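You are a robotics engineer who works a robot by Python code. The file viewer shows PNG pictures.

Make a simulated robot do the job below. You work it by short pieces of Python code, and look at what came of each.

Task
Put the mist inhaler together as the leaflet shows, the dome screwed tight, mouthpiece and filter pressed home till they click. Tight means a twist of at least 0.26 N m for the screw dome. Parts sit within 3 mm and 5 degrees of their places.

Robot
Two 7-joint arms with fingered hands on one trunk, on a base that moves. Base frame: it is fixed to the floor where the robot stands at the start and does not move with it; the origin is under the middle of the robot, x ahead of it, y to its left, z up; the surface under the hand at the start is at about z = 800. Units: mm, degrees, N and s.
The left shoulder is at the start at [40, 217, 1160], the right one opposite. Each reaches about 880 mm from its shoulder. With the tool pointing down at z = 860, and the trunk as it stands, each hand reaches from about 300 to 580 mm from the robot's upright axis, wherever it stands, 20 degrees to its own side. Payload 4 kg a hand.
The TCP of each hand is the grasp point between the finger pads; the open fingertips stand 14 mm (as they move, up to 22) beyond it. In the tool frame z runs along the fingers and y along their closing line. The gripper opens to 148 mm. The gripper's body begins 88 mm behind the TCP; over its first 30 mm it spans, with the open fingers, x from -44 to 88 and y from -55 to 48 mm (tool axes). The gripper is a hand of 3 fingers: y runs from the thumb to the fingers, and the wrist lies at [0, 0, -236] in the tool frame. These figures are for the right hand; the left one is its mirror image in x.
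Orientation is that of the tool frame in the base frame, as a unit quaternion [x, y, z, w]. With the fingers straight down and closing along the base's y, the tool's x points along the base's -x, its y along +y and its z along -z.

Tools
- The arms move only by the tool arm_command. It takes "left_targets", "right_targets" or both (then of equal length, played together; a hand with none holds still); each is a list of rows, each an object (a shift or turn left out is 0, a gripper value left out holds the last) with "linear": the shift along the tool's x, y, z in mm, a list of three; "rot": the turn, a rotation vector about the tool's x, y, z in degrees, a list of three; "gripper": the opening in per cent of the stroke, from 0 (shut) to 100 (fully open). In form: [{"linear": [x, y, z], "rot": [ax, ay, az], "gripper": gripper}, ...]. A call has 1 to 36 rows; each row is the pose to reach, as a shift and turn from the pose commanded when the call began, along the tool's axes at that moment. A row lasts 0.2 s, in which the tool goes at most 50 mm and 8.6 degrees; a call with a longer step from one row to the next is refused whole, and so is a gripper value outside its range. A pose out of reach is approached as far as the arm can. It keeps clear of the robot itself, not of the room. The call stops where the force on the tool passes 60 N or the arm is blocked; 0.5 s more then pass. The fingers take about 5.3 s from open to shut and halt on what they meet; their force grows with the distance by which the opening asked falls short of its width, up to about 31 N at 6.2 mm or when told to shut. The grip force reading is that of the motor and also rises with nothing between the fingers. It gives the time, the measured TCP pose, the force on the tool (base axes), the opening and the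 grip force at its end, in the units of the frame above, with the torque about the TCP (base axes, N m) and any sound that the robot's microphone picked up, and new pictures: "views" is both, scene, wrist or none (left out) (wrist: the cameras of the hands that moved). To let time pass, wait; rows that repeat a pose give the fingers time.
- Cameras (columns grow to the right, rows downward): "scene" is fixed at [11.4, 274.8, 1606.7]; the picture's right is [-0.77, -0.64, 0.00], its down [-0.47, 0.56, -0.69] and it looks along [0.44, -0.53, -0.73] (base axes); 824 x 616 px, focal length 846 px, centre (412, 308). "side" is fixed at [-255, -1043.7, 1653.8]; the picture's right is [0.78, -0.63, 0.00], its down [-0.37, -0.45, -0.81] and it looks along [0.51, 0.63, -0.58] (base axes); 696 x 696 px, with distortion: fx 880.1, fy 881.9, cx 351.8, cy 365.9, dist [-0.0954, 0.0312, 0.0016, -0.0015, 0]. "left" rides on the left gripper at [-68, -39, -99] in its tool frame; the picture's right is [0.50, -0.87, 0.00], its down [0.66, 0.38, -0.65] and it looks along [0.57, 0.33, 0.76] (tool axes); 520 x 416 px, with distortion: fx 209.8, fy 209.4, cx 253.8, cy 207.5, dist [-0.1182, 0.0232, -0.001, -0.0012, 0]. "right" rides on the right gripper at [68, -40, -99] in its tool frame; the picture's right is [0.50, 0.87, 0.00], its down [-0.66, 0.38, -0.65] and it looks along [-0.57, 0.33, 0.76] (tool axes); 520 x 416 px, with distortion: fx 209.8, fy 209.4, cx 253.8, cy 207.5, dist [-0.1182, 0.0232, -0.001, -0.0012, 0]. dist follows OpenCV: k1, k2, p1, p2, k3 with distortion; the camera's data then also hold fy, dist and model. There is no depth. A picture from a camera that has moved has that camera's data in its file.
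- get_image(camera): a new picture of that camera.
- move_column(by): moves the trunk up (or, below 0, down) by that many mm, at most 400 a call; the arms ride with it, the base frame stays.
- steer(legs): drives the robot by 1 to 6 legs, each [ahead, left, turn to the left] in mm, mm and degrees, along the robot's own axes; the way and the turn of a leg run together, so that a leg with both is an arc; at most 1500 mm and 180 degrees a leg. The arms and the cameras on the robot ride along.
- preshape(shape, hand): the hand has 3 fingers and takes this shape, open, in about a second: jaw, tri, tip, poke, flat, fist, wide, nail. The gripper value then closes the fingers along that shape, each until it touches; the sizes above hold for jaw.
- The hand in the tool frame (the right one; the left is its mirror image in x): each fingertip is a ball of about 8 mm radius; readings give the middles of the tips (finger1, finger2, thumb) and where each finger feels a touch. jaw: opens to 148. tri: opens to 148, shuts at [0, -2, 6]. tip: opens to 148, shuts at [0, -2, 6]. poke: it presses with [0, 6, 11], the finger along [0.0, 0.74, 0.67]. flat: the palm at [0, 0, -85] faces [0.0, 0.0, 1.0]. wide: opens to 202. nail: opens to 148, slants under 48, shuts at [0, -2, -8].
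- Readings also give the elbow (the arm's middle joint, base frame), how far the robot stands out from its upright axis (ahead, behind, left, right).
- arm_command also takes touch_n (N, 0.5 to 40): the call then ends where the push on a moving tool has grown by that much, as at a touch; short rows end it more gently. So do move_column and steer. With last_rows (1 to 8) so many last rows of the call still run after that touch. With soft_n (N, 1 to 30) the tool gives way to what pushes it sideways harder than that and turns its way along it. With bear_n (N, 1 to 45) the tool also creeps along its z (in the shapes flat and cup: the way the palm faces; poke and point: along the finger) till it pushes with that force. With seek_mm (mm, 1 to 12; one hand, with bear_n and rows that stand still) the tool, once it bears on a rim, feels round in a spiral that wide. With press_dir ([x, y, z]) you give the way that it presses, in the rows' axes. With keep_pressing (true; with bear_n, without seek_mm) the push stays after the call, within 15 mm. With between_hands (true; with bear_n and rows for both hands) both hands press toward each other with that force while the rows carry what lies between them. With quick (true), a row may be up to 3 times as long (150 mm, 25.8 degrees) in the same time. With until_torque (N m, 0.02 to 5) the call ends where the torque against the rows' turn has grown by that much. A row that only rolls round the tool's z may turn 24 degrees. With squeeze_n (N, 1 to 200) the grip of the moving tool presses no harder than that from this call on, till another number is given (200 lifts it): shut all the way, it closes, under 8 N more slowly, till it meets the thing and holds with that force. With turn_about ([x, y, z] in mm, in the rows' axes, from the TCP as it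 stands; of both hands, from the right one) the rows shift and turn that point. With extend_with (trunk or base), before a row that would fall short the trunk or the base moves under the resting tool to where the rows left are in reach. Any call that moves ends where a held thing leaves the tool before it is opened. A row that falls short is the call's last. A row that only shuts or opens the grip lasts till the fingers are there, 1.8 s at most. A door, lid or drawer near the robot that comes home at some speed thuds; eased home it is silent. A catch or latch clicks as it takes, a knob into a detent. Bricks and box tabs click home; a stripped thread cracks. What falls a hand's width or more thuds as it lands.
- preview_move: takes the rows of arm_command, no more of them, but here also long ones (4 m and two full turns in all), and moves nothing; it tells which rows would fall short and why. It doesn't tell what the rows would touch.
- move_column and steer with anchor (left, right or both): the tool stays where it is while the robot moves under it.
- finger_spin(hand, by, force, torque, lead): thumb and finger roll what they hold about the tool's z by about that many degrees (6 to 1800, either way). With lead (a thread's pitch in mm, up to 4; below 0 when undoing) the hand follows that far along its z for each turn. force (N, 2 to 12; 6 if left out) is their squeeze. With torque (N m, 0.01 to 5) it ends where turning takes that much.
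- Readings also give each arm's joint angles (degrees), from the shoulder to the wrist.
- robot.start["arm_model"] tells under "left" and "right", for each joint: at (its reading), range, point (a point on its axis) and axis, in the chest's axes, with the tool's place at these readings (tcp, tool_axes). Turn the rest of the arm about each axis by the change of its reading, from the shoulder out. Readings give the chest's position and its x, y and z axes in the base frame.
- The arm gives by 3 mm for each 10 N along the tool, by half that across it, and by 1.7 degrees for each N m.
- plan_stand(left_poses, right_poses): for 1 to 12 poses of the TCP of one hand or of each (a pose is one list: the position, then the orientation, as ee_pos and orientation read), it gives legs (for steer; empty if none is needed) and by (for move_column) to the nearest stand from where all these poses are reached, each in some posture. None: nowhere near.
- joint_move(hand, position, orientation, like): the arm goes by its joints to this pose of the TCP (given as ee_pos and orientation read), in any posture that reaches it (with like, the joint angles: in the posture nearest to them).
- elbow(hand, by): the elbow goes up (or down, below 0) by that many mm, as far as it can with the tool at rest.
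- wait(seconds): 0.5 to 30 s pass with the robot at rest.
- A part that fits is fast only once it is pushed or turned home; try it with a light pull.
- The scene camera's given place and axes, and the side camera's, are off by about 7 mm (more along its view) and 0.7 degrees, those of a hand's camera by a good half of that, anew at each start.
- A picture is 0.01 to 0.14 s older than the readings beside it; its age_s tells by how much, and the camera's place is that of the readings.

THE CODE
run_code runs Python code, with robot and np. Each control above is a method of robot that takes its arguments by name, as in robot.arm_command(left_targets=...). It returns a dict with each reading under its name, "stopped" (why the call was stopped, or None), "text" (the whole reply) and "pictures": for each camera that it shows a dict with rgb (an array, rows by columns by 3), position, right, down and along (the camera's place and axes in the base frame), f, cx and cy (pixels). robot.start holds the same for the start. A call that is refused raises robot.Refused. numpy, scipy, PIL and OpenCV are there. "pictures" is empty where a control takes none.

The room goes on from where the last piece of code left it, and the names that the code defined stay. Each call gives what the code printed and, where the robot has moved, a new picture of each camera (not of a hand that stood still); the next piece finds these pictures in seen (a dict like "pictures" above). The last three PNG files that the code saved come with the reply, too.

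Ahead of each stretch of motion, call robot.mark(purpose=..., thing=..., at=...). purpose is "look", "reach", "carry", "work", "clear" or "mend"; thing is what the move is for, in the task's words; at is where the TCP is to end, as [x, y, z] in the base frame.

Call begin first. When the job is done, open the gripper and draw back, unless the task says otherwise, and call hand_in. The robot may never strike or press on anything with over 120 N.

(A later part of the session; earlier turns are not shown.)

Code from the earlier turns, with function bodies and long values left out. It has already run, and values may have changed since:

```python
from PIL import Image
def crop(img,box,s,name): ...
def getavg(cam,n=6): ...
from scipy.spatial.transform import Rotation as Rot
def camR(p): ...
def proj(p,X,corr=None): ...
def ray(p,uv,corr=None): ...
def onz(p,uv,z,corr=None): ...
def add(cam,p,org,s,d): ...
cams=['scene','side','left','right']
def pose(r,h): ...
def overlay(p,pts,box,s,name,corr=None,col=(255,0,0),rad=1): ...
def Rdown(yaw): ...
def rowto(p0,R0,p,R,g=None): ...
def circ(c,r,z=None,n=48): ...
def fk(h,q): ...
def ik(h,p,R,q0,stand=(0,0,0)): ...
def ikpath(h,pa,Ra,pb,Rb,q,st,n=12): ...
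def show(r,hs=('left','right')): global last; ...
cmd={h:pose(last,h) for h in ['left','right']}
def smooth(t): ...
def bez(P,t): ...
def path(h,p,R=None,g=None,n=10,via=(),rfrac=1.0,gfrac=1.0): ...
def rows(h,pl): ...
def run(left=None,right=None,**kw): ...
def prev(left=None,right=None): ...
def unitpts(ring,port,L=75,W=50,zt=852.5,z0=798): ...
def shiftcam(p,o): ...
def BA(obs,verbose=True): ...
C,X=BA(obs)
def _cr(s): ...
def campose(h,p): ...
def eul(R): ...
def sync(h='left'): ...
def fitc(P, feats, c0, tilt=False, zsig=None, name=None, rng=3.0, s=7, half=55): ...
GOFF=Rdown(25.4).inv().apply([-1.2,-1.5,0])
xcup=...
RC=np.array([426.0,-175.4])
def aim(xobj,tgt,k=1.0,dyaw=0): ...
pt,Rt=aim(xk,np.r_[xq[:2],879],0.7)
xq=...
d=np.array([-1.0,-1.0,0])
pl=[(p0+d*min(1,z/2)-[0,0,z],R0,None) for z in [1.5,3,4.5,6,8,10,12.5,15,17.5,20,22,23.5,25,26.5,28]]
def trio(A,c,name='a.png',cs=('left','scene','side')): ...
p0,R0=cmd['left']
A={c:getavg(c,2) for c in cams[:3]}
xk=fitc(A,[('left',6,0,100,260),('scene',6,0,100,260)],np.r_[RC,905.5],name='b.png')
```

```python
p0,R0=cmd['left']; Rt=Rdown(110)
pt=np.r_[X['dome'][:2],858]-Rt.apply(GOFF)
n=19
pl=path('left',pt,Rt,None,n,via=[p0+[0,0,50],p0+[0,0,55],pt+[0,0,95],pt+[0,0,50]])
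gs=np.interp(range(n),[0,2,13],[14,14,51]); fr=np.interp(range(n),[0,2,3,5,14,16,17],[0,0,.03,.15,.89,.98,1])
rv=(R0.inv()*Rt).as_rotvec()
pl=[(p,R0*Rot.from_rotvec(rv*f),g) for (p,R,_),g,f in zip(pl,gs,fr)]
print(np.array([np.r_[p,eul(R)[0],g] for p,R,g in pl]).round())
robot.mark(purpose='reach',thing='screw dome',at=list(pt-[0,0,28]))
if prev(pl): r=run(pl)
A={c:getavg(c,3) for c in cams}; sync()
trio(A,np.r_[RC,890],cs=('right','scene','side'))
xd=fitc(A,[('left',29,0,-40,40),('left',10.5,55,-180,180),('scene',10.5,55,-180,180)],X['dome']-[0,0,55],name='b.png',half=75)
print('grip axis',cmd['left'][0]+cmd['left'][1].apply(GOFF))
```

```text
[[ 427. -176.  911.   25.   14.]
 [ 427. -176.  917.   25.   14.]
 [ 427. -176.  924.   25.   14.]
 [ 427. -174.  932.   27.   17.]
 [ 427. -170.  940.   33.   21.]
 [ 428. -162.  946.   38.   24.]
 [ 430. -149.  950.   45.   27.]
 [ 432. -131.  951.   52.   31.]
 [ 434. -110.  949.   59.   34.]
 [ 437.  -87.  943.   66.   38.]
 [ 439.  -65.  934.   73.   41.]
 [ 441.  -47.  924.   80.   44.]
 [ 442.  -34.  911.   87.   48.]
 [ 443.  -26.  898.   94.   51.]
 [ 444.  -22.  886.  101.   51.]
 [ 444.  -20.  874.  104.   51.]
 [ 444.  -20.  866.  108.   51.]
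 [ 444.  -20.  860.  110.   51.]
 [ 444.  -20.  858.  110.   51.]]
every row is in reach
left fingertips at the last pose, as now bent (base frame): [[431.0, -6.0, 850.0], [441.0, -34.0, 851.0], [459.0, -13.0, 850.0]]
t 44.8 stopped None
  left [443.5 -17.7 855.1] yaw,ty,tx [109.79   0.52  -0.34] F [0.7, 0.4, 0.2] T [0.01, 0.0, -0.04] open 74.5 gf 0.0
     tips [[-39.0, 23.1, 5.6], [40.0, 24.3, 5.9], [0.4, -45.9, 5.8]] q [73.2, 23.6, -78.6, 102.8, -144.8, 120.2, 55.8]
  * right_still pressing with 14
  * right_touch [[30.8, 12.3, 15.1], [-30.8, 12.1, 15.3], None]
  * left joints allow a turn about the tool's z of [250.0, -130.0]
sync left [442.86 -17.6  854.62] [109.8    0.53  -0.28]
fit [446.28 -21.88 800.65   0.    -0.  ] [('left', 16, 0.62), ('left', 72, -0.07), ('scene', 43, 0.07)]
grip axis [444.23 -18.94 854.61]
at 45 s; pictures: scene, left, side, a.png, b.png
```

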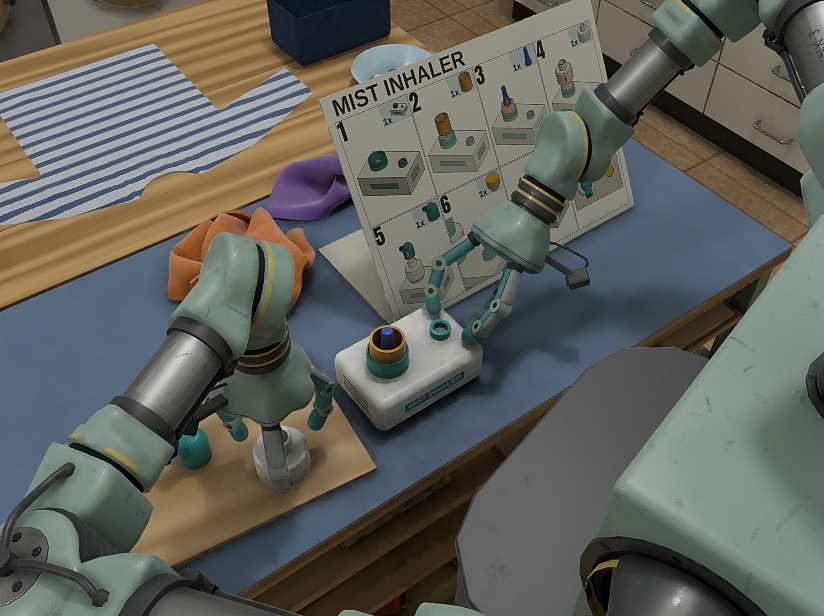

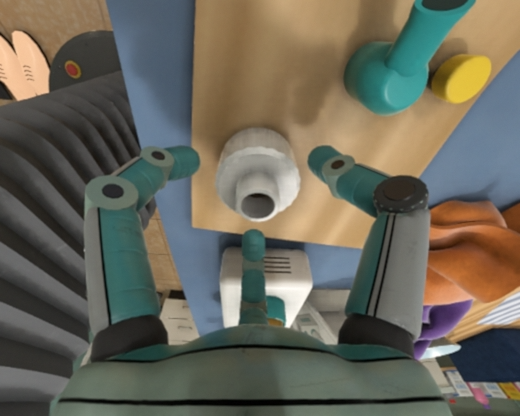

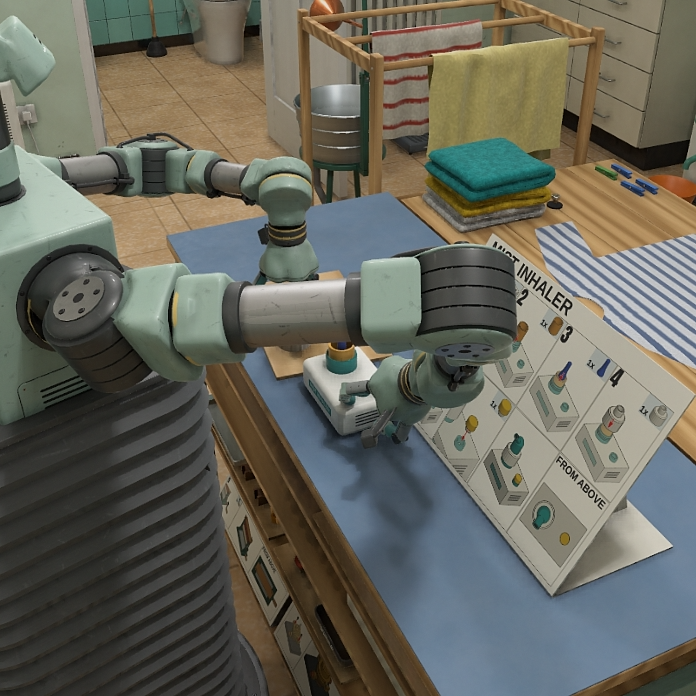

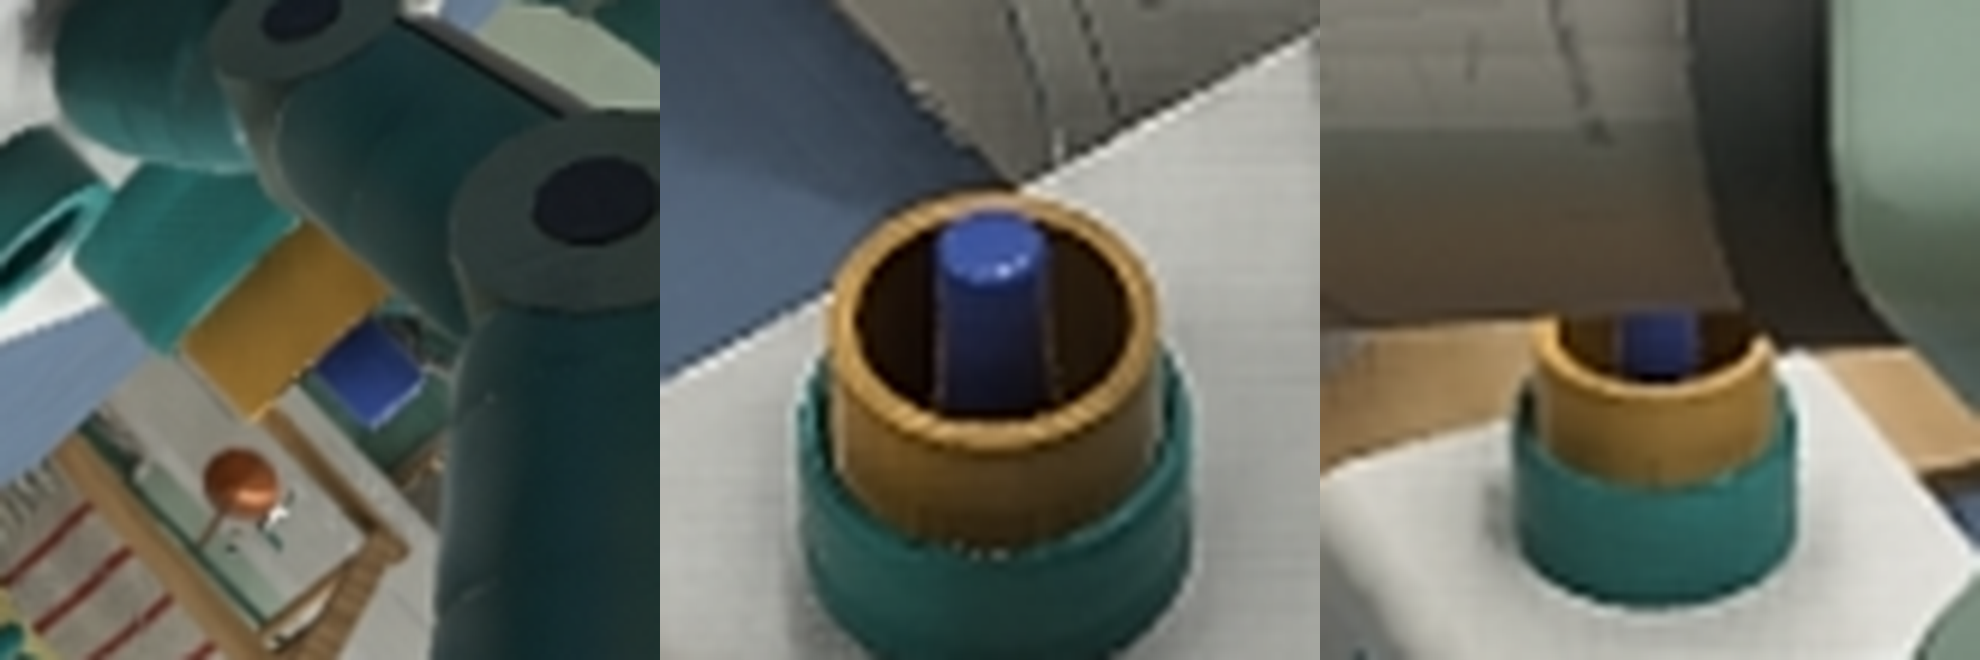

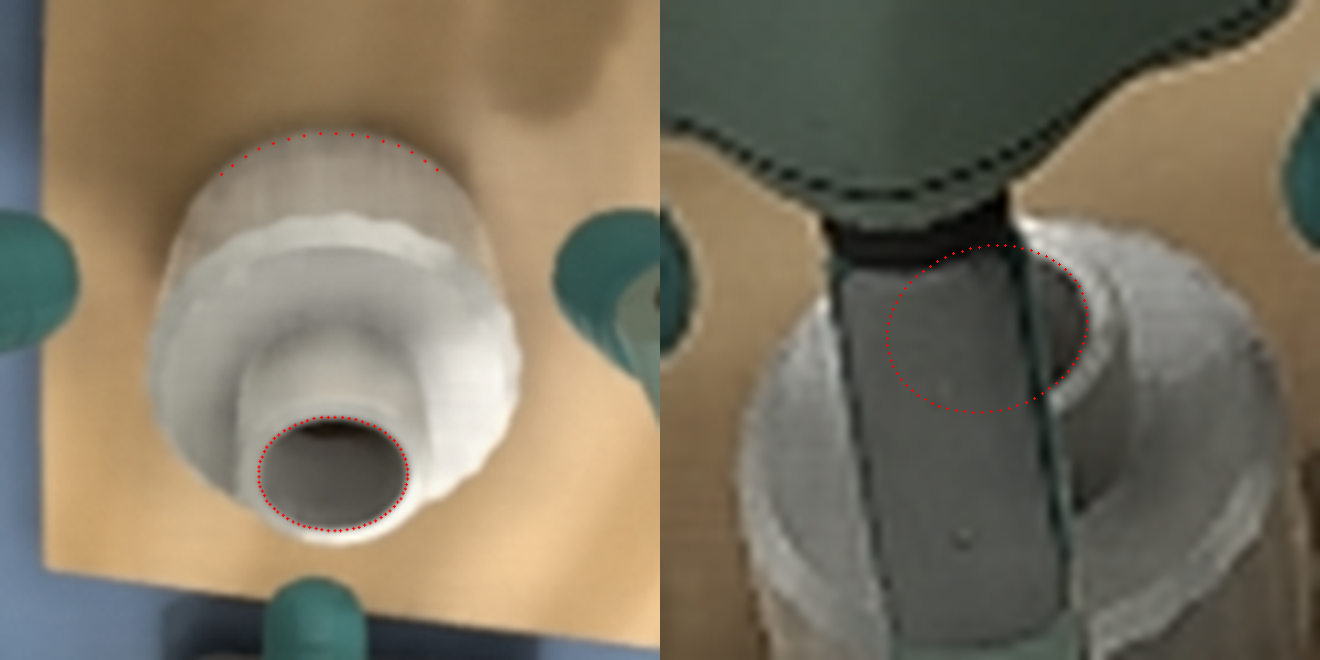

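```python
Adome=A
xd=fitc(A,[('left',29,0,-40,40),('left',10.5,55,-180,180)],[445.5,-21,802.3],zsig=0.05)
Rt=Rdown(110); pt=np.r_[xd[:2],830]-Rt.apply(GOFF)
pl=path('left',pt,Rt,44,5,via=[pt+[0,0,14]])+[(pt,Rt,0)]*2
r=run(pl,squeeze_n=20)
A={c:getavg(c,2) for c in ['left','scene']}; sync()
xd=fitc(A,[('left',29,0,-40,40),('left',10.5,55,-180,180)],xd[:3],zsig=0.05,name='a.png',half=80)
print('grip axis',cmd['left'][0]+cmd['left'][1].apply(GOFF))
```

```text
fit [446.52 -20.77 802.3    0.     0.  ] [('left', 16, -0.08), ('left', 72, -0.39)]
t 47.5 stopped None
  left [448.  -19.9 831.5] yaw,ty,tx [110.11  -0.23   0.12] F [-0.2, 0.8, -0.3] T [0.02, -0.01, 0.01] open 52.5 gf 20.0
     tips [[-28.6, 16.6, 5.4], [29.2, 17.0, 4.3], [0.0, -32.4, 5.5]] q [70.9, 23.0, -79.8, 101.3, -146.9, 117.8, 56.6]
  * left_mean force [-0.05, 0.3, 0.24]
  * left_touch [[-25.0, 13.6, 5.0], [25.3, 15.1, 5.2], [1.2, -28.1, 5.0]]
  * right_mean force [0.43, -2.38, 14.87]
  * right_still pressing with 14
  * right_touch [[31.2, 12.3, 15.9], [-30.9, 12.5, 15.6], None]
  * left joints allow a turn about the tool's z of [250.0, -130.0]
sync left [446.43 -19.06 830.97] [110.16  -0.27   0.2 ]
fit [447.   -23.18 802.3   -0.    -0.  ] [('left', 3, 1.33), ('left', 72, 0.16)]
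grip axis [447.81 -20.39 830.97]
at 48 s; pictures: scene, left, side, a.png
```

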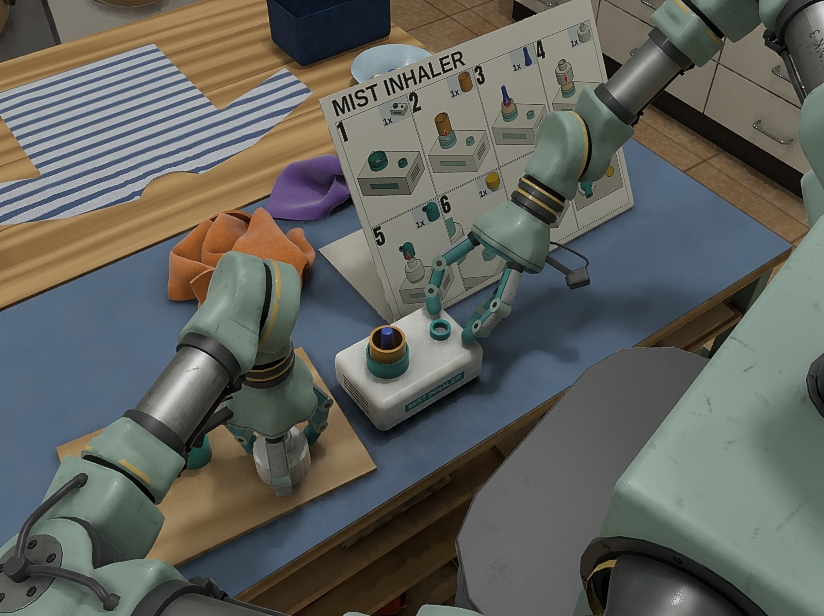

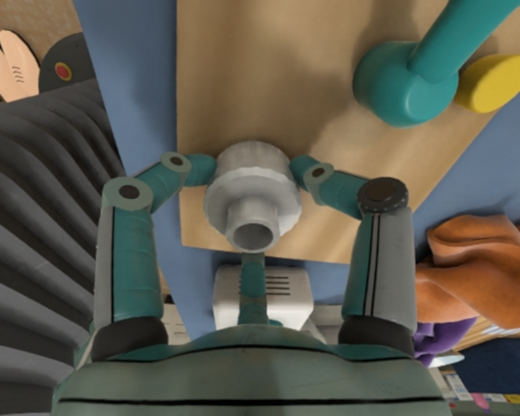

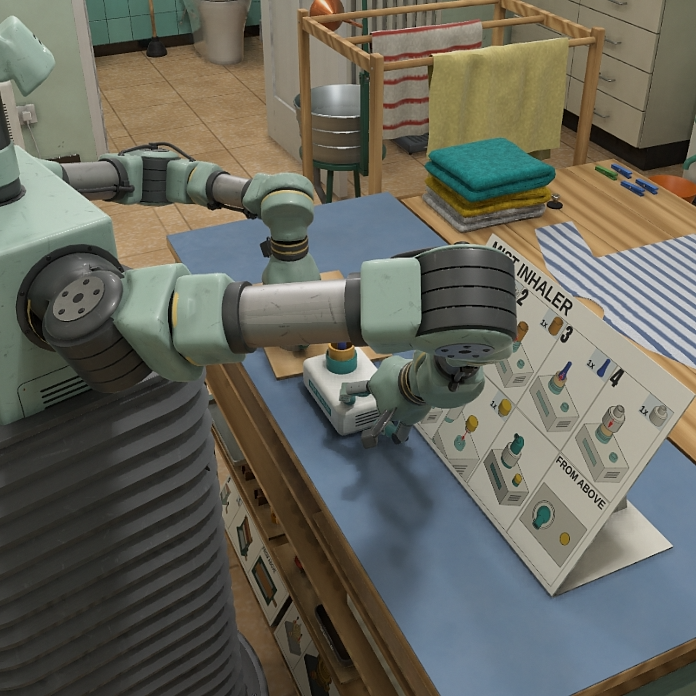

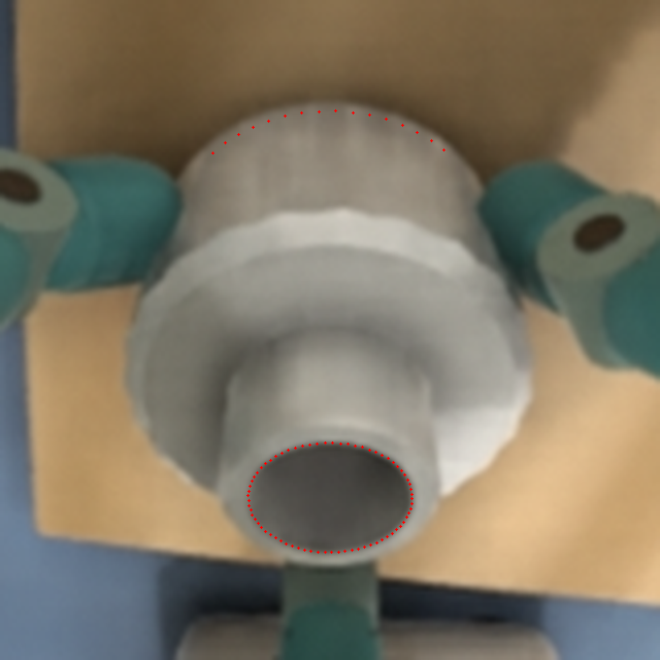

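```python
p0,R0=cmd['left']; Rt=Rdown(195)
pt=np.r_[RC,926]-Rt.apply(GOFF)
pl=path('left',pt,Rt,None,18,via=[p0+[0,0,110],p0+[0,0,150],pt+[0,0,70],pt+[0,0,40]])
print(np.array([np.r_[p,eul(R)[0]] for p,R,g in pl]).round())
robot.mark(purpose='carry',thing='screw dome',at=list(pt-[0,0,30]))
if prev(pl): r=run(pl)
A={c:getavg(c,3) for c in cams}; sync()
trio(A,np.r_[RC,890]); trio(A,np.r_[RC,890],'b.png',cs=('right',))
print('grip axis',cmd['left'][0]+cmd['left'][1].apply(GOFF))
```

```text
[[ 446.  -19.  836.  111.]
 [ 446.  -19.  849.  113.]
 [ 446.  -20.  868.  116.]
 [ 446.  -22.  890.  121.]
 [ 445.  -27.  912.  126.]
 [ 444.  -37.  933.  132.]
 [ 442.  -53.  950.  139.]
 [ 439.  -74.  963.  146.]
 [ 435.  -98.  971.  153.]
 [ 432. -122.  973.  160.]
 [ 429. -143.  972.  166.]
 [ 427. -159.  966.  173.]
 [ 426. -169.  958.  179.]
 [ 425. -174.  949. -176.]
 [ 425. -176.  940. -171.]
 [ 425. -177.  933. -168.]
 [ 425. -177.  928. -166.]
 [ 425. -177.  926. -165.]]
every row is in reach
left fingertips at the last pose, as now bent (base frame): [[401.0, -201.0, 921.0], [457.0, -186.0, 921.0], [416.0, -145.0, 921.0]]
t 51.8 stopped None
  left [ 423.7 -177.9  925.9] yaw,ty,tx [-165.18   -0.11    0.01] F [-0.7, -0.2, -0.4] T [-0.03, -0.02, -0.02] open 52.3 gf 19.9
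     tips [[-28.6, 16.6, 5.4], [30.3, 17.1, 6.6], [0.0, -32.4, 5.5]] q [81.1, -0.5, -77.2, 88.8, -145.5, 128.3, 146.2]
  * left_touch [[-25.0, 15.0, 4.4], [26.9, 14.6, 6.5], [1.0, -27.2, 4.4]]
  * right_still pressing with 14
  * right_touch [[30.1, 12.6, 14.4], [-29.7, 11.6, 15.1], None]
  * left joints allow a turn about the tool's z of [330.0, -40.0]
sync left [ 423.1  -177.99  926.79] [-165.3    -0.02    0.11]
grip axis [ 424.55 -176.74  926.79]
at 52 s; pictures: scene, left, side, a.png, b.png
```

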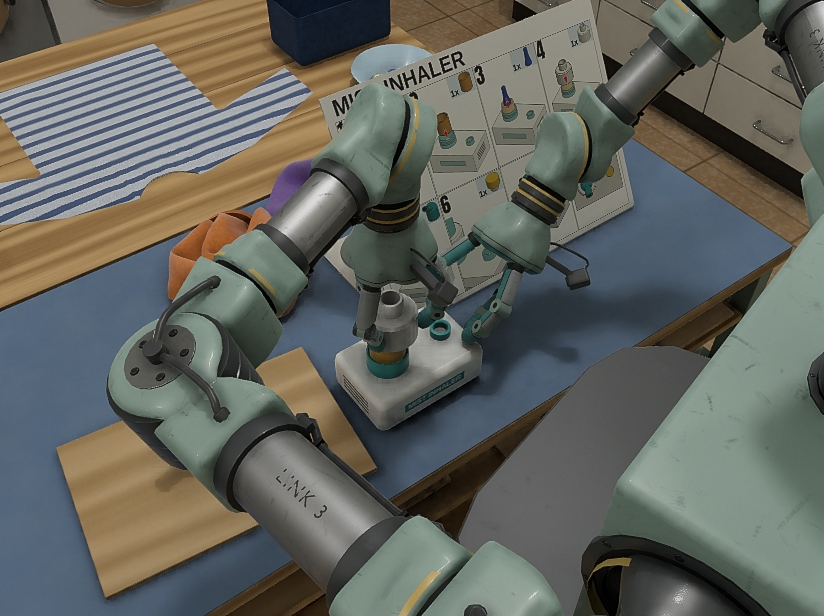

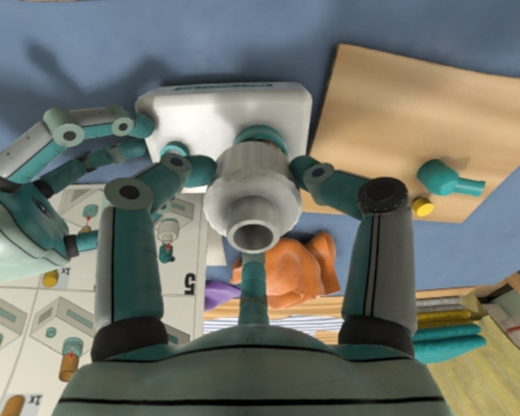

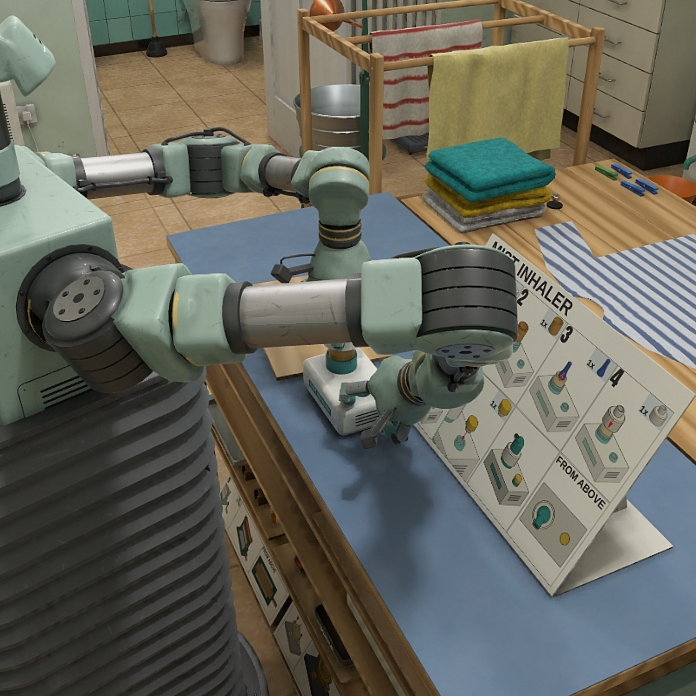

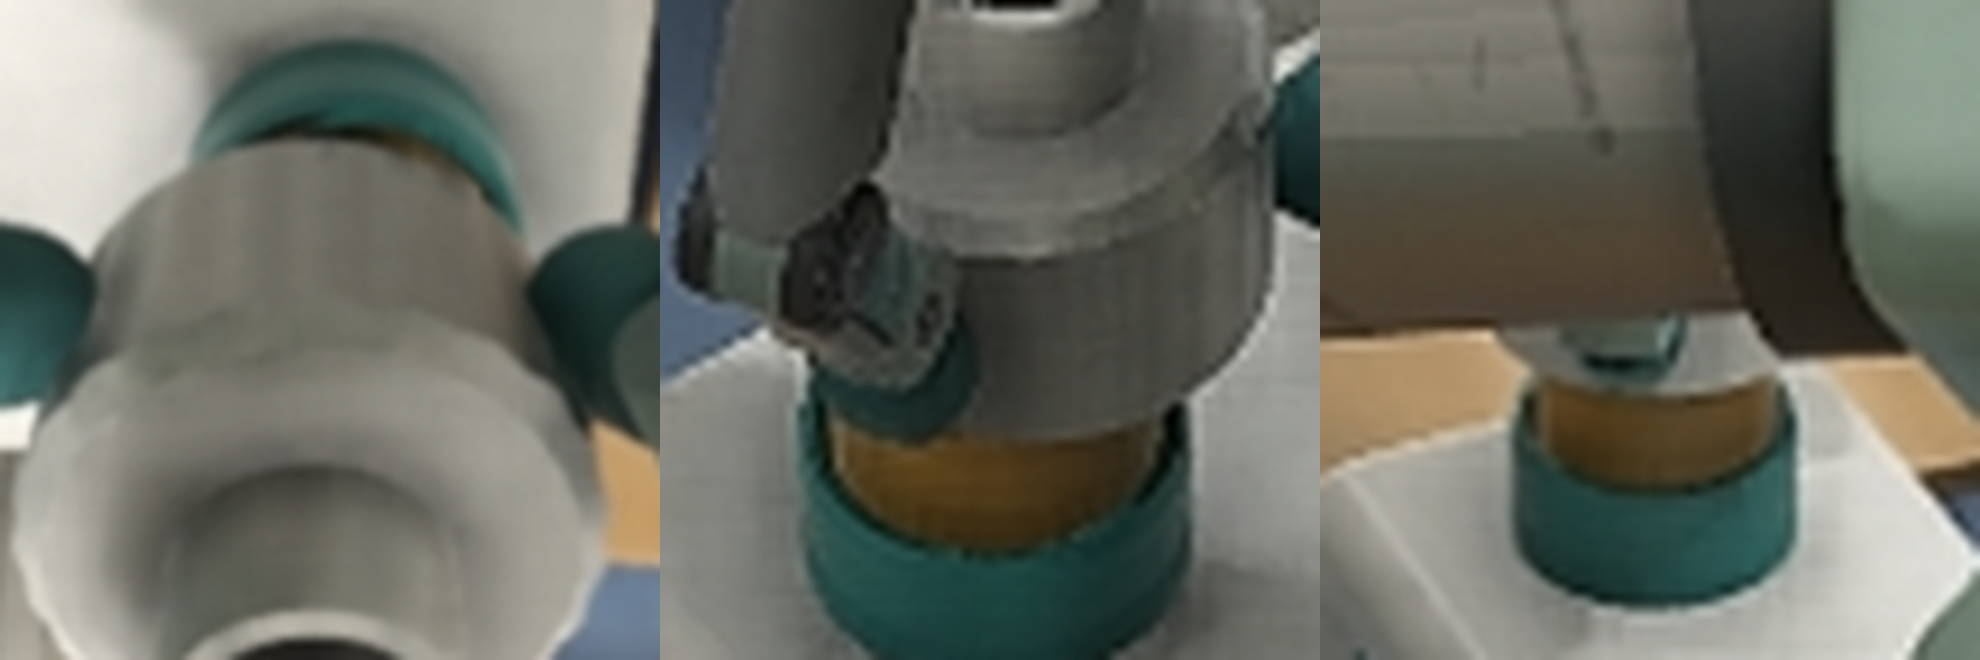

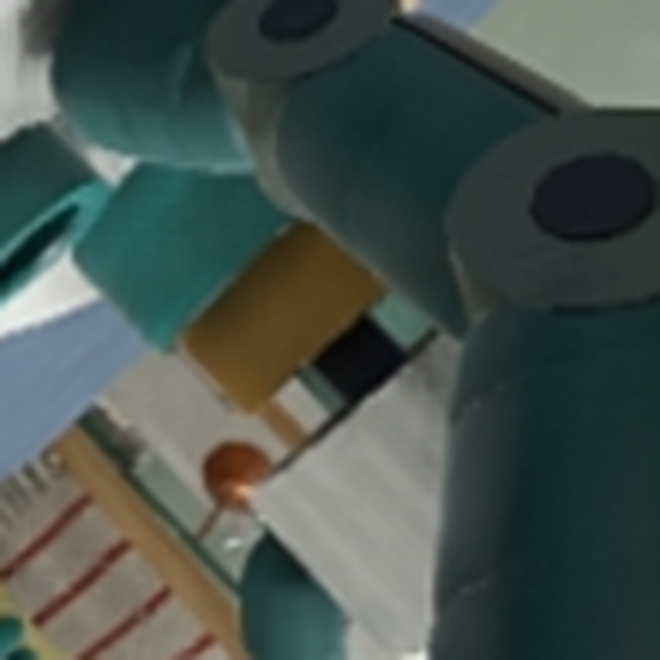

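```python
Ad2=A
crop(A['left']['rgb'],(120,30,520,270),4,'c.png')
g=np.array([422,-179.5,899.])
xd=fitc(A,[('scene',29,0,-15,80),('side',29,0,-60,45),('scene',10.5,55,-180,180)],g,name='a.png',tilt=False,rng=3)
xl=fitc(A,[('left',29,0,-55,55),('left',10.5,55,-180,180)],np.r_[423,-178,xd[2]],zsig=0.05,name='b.png',half=80,tilt=True,rng=5)
xrl=fitc(A,[('left',24,-22,-60,60)],[427,-174,872.8],zsig=0.02,rng=5)
print(xrl-xl, np.r_[RC,0]-xd[:3])
```

```text
fit [ 423.66 -179.76  900.47   -0.      0.  ] [('scene', 18, -0.11), ('side', 18, 0.0), ('scene', 71, -0.05)]
fit [ 425.04 -177.39  900.46   -0.33    0.27] [('left', 21, -0.17), ('left', 72, -0.35)]
fit [ 427.39 -172.76  872.8     0.      0.  ] [('left', 24, 0.02)]
[  2.35   4.62 -27.66   0.33  -0.27] [   2.34    4.36 -900.47]
at 52 s; pictures: c.png, a.png, b.png
```

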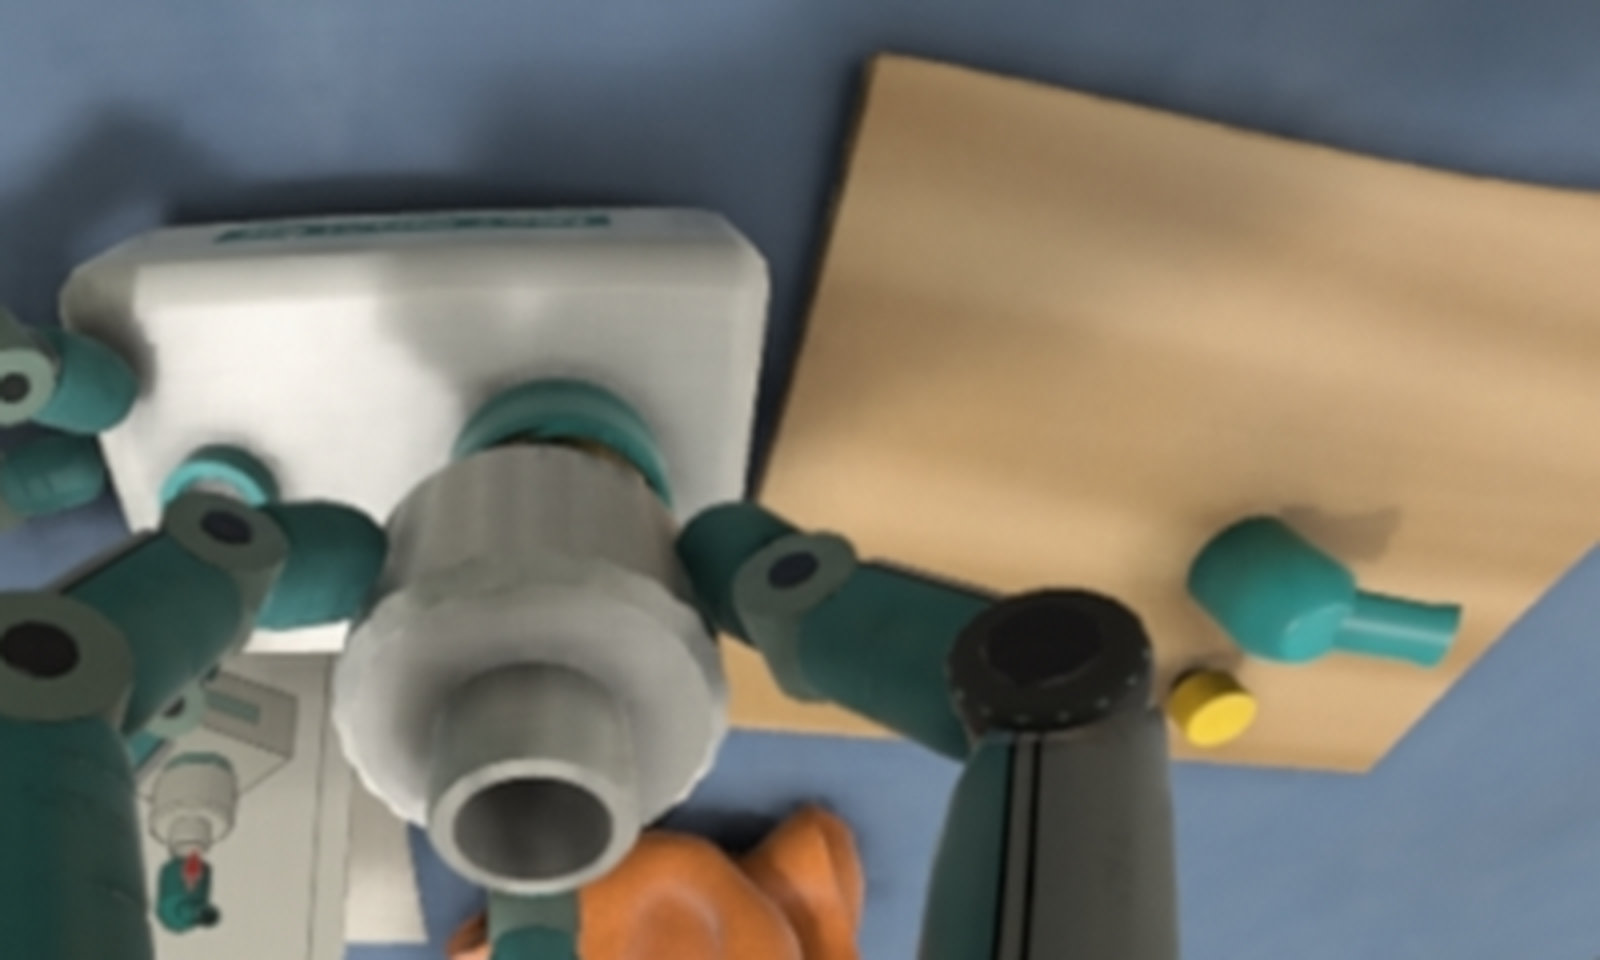

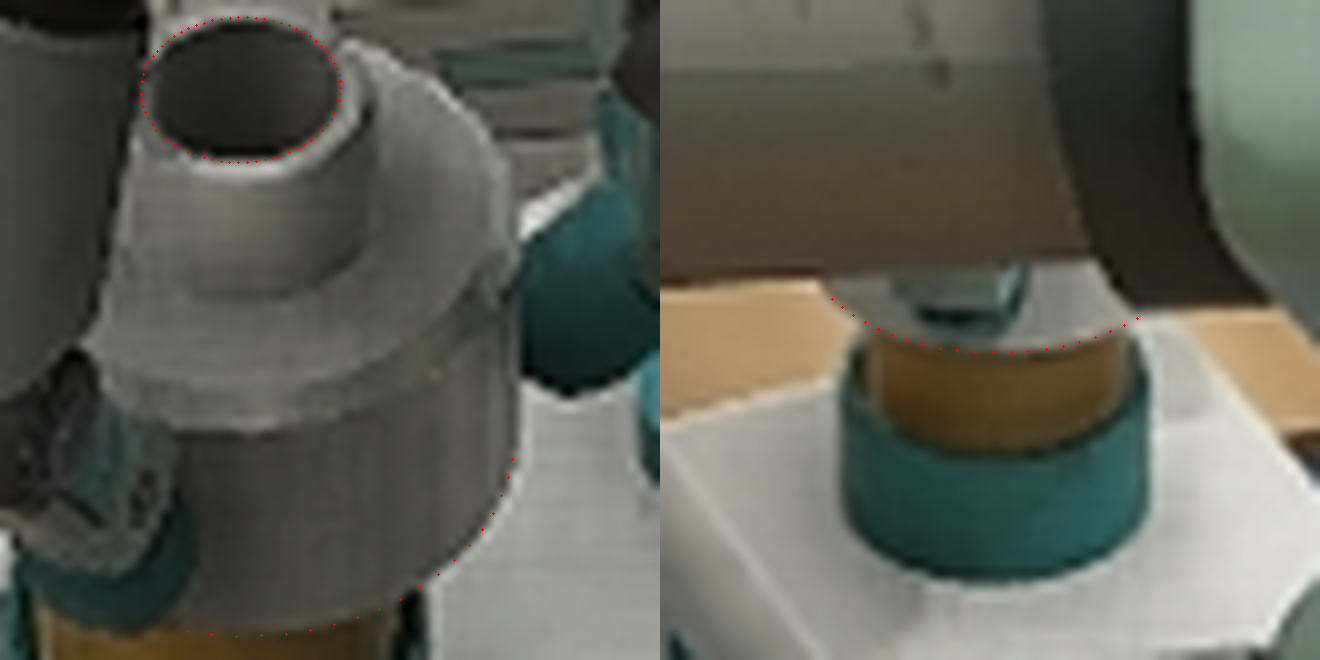

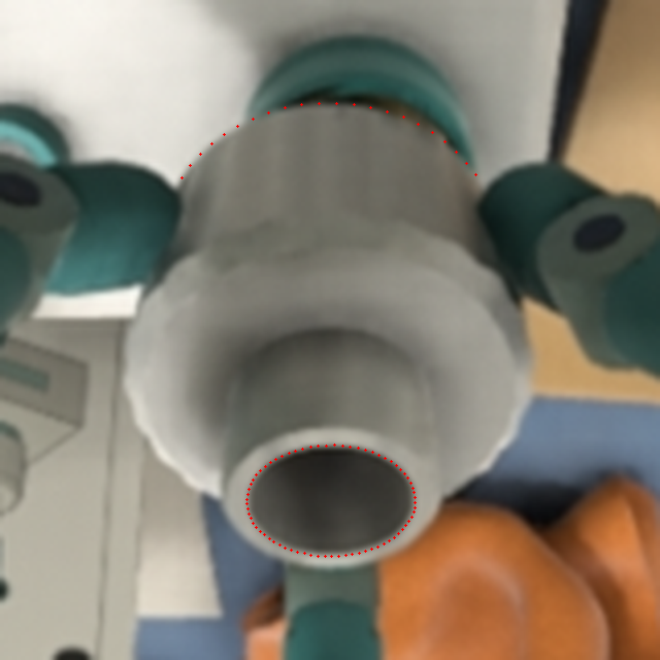

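```python
p0,R0=cmd['left']; d=np.array([2.35,4.5,0]); pt=p0+d-[0,0,22.5]
r=run(path('left',pt,Rdown(195),None,7,via=[p0+d*1.1,p0+d-[0,0,6]]))
def measdome(z,name=True):
    global A
    A={c:getavg(c,3) for c in cams}; sync()
    xd=fitc(A,[('scene',29,0,-15,80),('side',29,0,-80,80),('scene',10.5,55,-180,180)],np.r_[RC,z],name='a.png',rng=3)
    return xd
xd=measdome(878)
xl=fitc(A,[('left',29,0,-55,55),('left',10.5,55,-180,180)],np.r_[427.4,-172.8,xd[2]],zsig=0.05,name='b.png',half=80,tilt=True,rng=4)
xrl=fitc(A,[('left',24,-22,-45,45)],[427.4,-172.8,872.8],zsig=0.02,rng=3)
print(xrl-xl, np.r_[RC,0]-xd[:3])
```

```text
t 53.5 stopped None
  left [ 426.6 -173.6  905.1] yaw,ty,tx [-164.83    0.02    0.11] F [0.6, 0.8, 0.7] T [0.03, 0.0, 0.01] open 52.3 gf 19.7
     tips [[-28.6, 16.6, 5.4], [30.3, 17.1, 6.6], [0.0, -32.4, 5.5]] q [78.8, 0.2, -78.2, 88.8, -146.7, 126.5, 146.8]
  * left_touch [[-25.3, 14.7, 5.8], [26.4, 14.9, 5.9], [2.0, -27.9, 4.3]]
  * right_still pressing with 14
  * right_touch [[29.5, 12.3, 15.1], [-29.8, 12.0, 15.1], None]
  * left joints allow a turn about the tool's z of [340.0, -30.0]
sync left [ 426.29 -173.38  904.66] [-164.77    0.09    0.05]
fit [ 425.53 -174.99  878.19    0.      0.  ] [('scene', 18, -0.12), ('side', 29, -0.02), ('scene', 71, -0.12)]
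fit [ 428.18 -172.94  878.19   -0.5     0.52] [('left', 22, -0.22), ('left', 72, -0.33)]
fit [ 428.42 -172.96  872.8     0.     -0.  ] [('left', 18, 0.02)]
[ 0.24 -0.02 -5.39  0.5  -0.52] [   0.47   -0.41 -878.19]
at 54 s; pictures: scene, left, side, a.png, b.png
```

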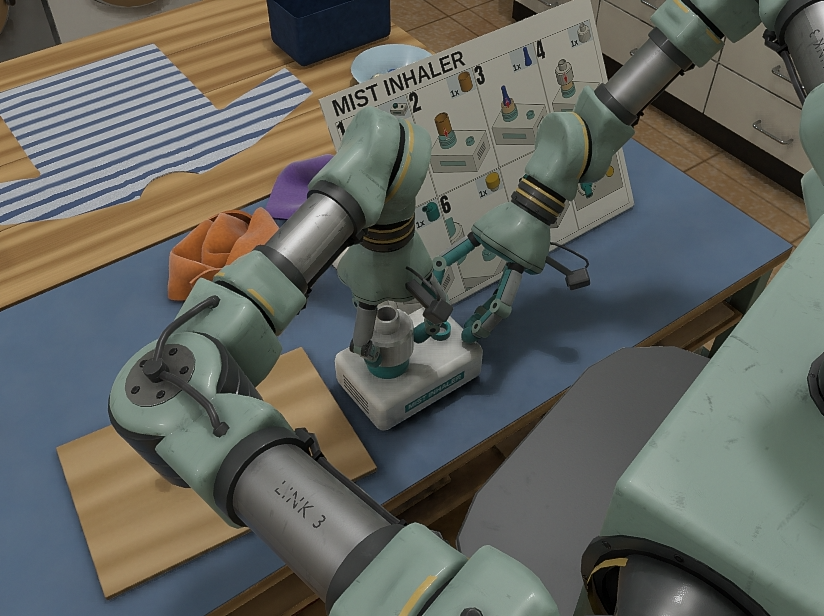

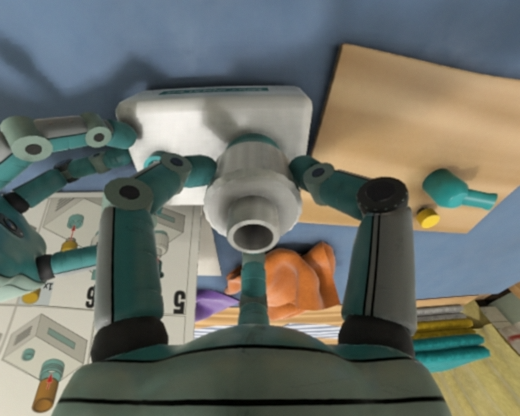

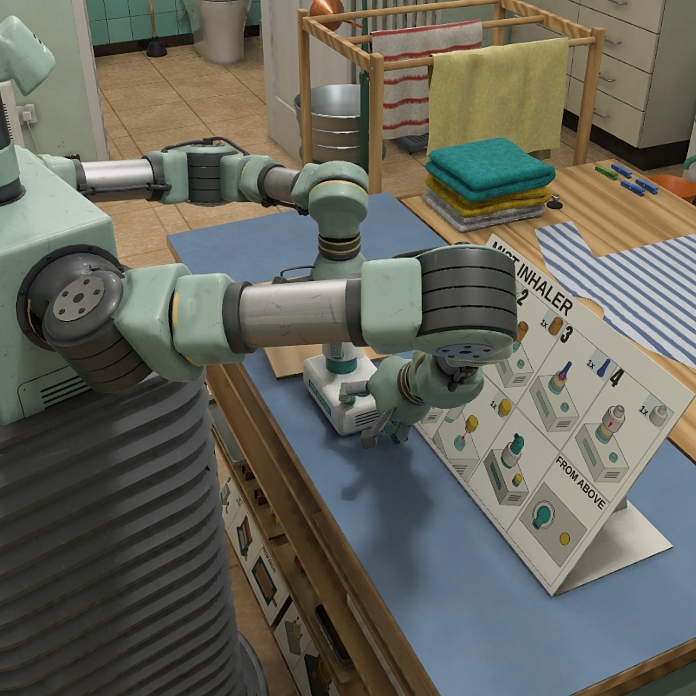

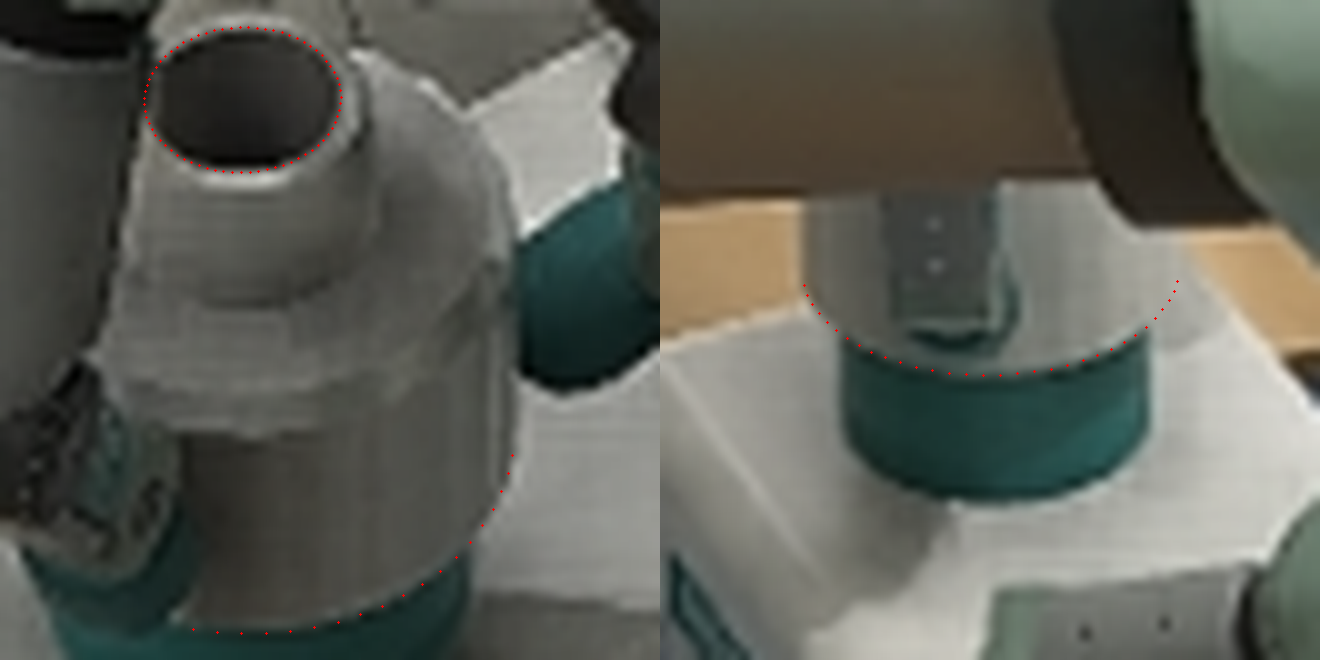

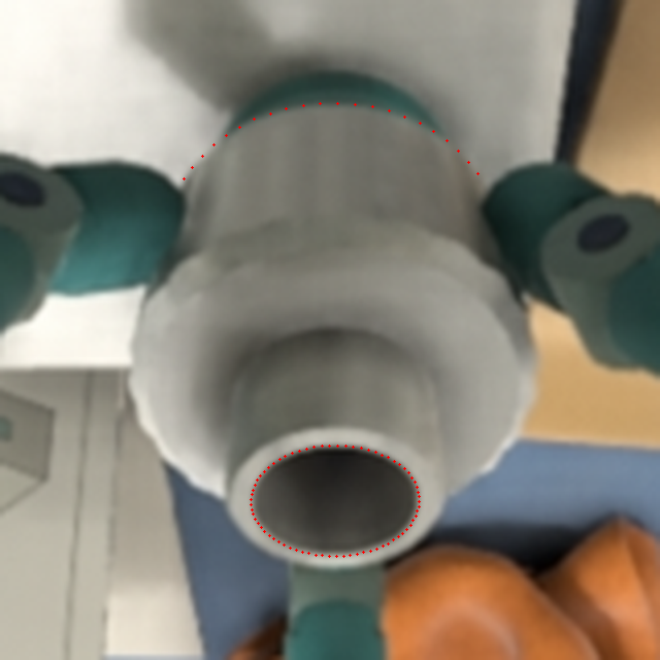

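```python
p0,R0=cmd['left']; d=np.array([0.3,-0.2,0])
r=run([(p0+d,R0,None)]*7,bear_n=5)
xd=measdome(878.2+r['left_ee_pos'][2]-904.9)
trio(A,np.r_[RC,880],'b.png',cs=('right','left'))
```

```text
t 55.1 stopped None
  left [ 427.5 -171.7  896.1] yaw,ty,tx [-164.83   -0.11    0.02] F [1.5, -0.2, 5.9] T [-0.02, 0.04, -0.01] open 51.9 gf 20.0
     tips [[-29.2, 17.0, 6.4], [29.3, 17.0, 5.3], [0.0, -32.4, 5.5]] q [77.7, 0.3, -78.5, 88.6, -147.2, 125.6, 147.0]
  * left_mean force [0.52, 0.32, 0.85]
  * left_touch [[-25.3, 13.8, 6.1], [26.0, 15.3, 5.3], [1.0, -27.9, 5.2]]
  * right_mean force [-0.74, -1.75, 14.83]
  * right_still pressing with 14
  * right_touch [[30.1, 12.6, 14.8], [-30.6, 11.7, 14.4], None]
  * left joints allow a turn about the tool's z of [340.0, -30.0]
sync left [ 426.61 -174.47  895.09] [-164.85    0.01    0.  ]
fit [ 426.1  -175.42  868.72   -0.     -0.  ] [('scene', 19, -0.08), ('side', 30, -0.03), ('scene', 67, -0.1)]
at 55 s; pictures: scene, left, side, a.png, b.png
```

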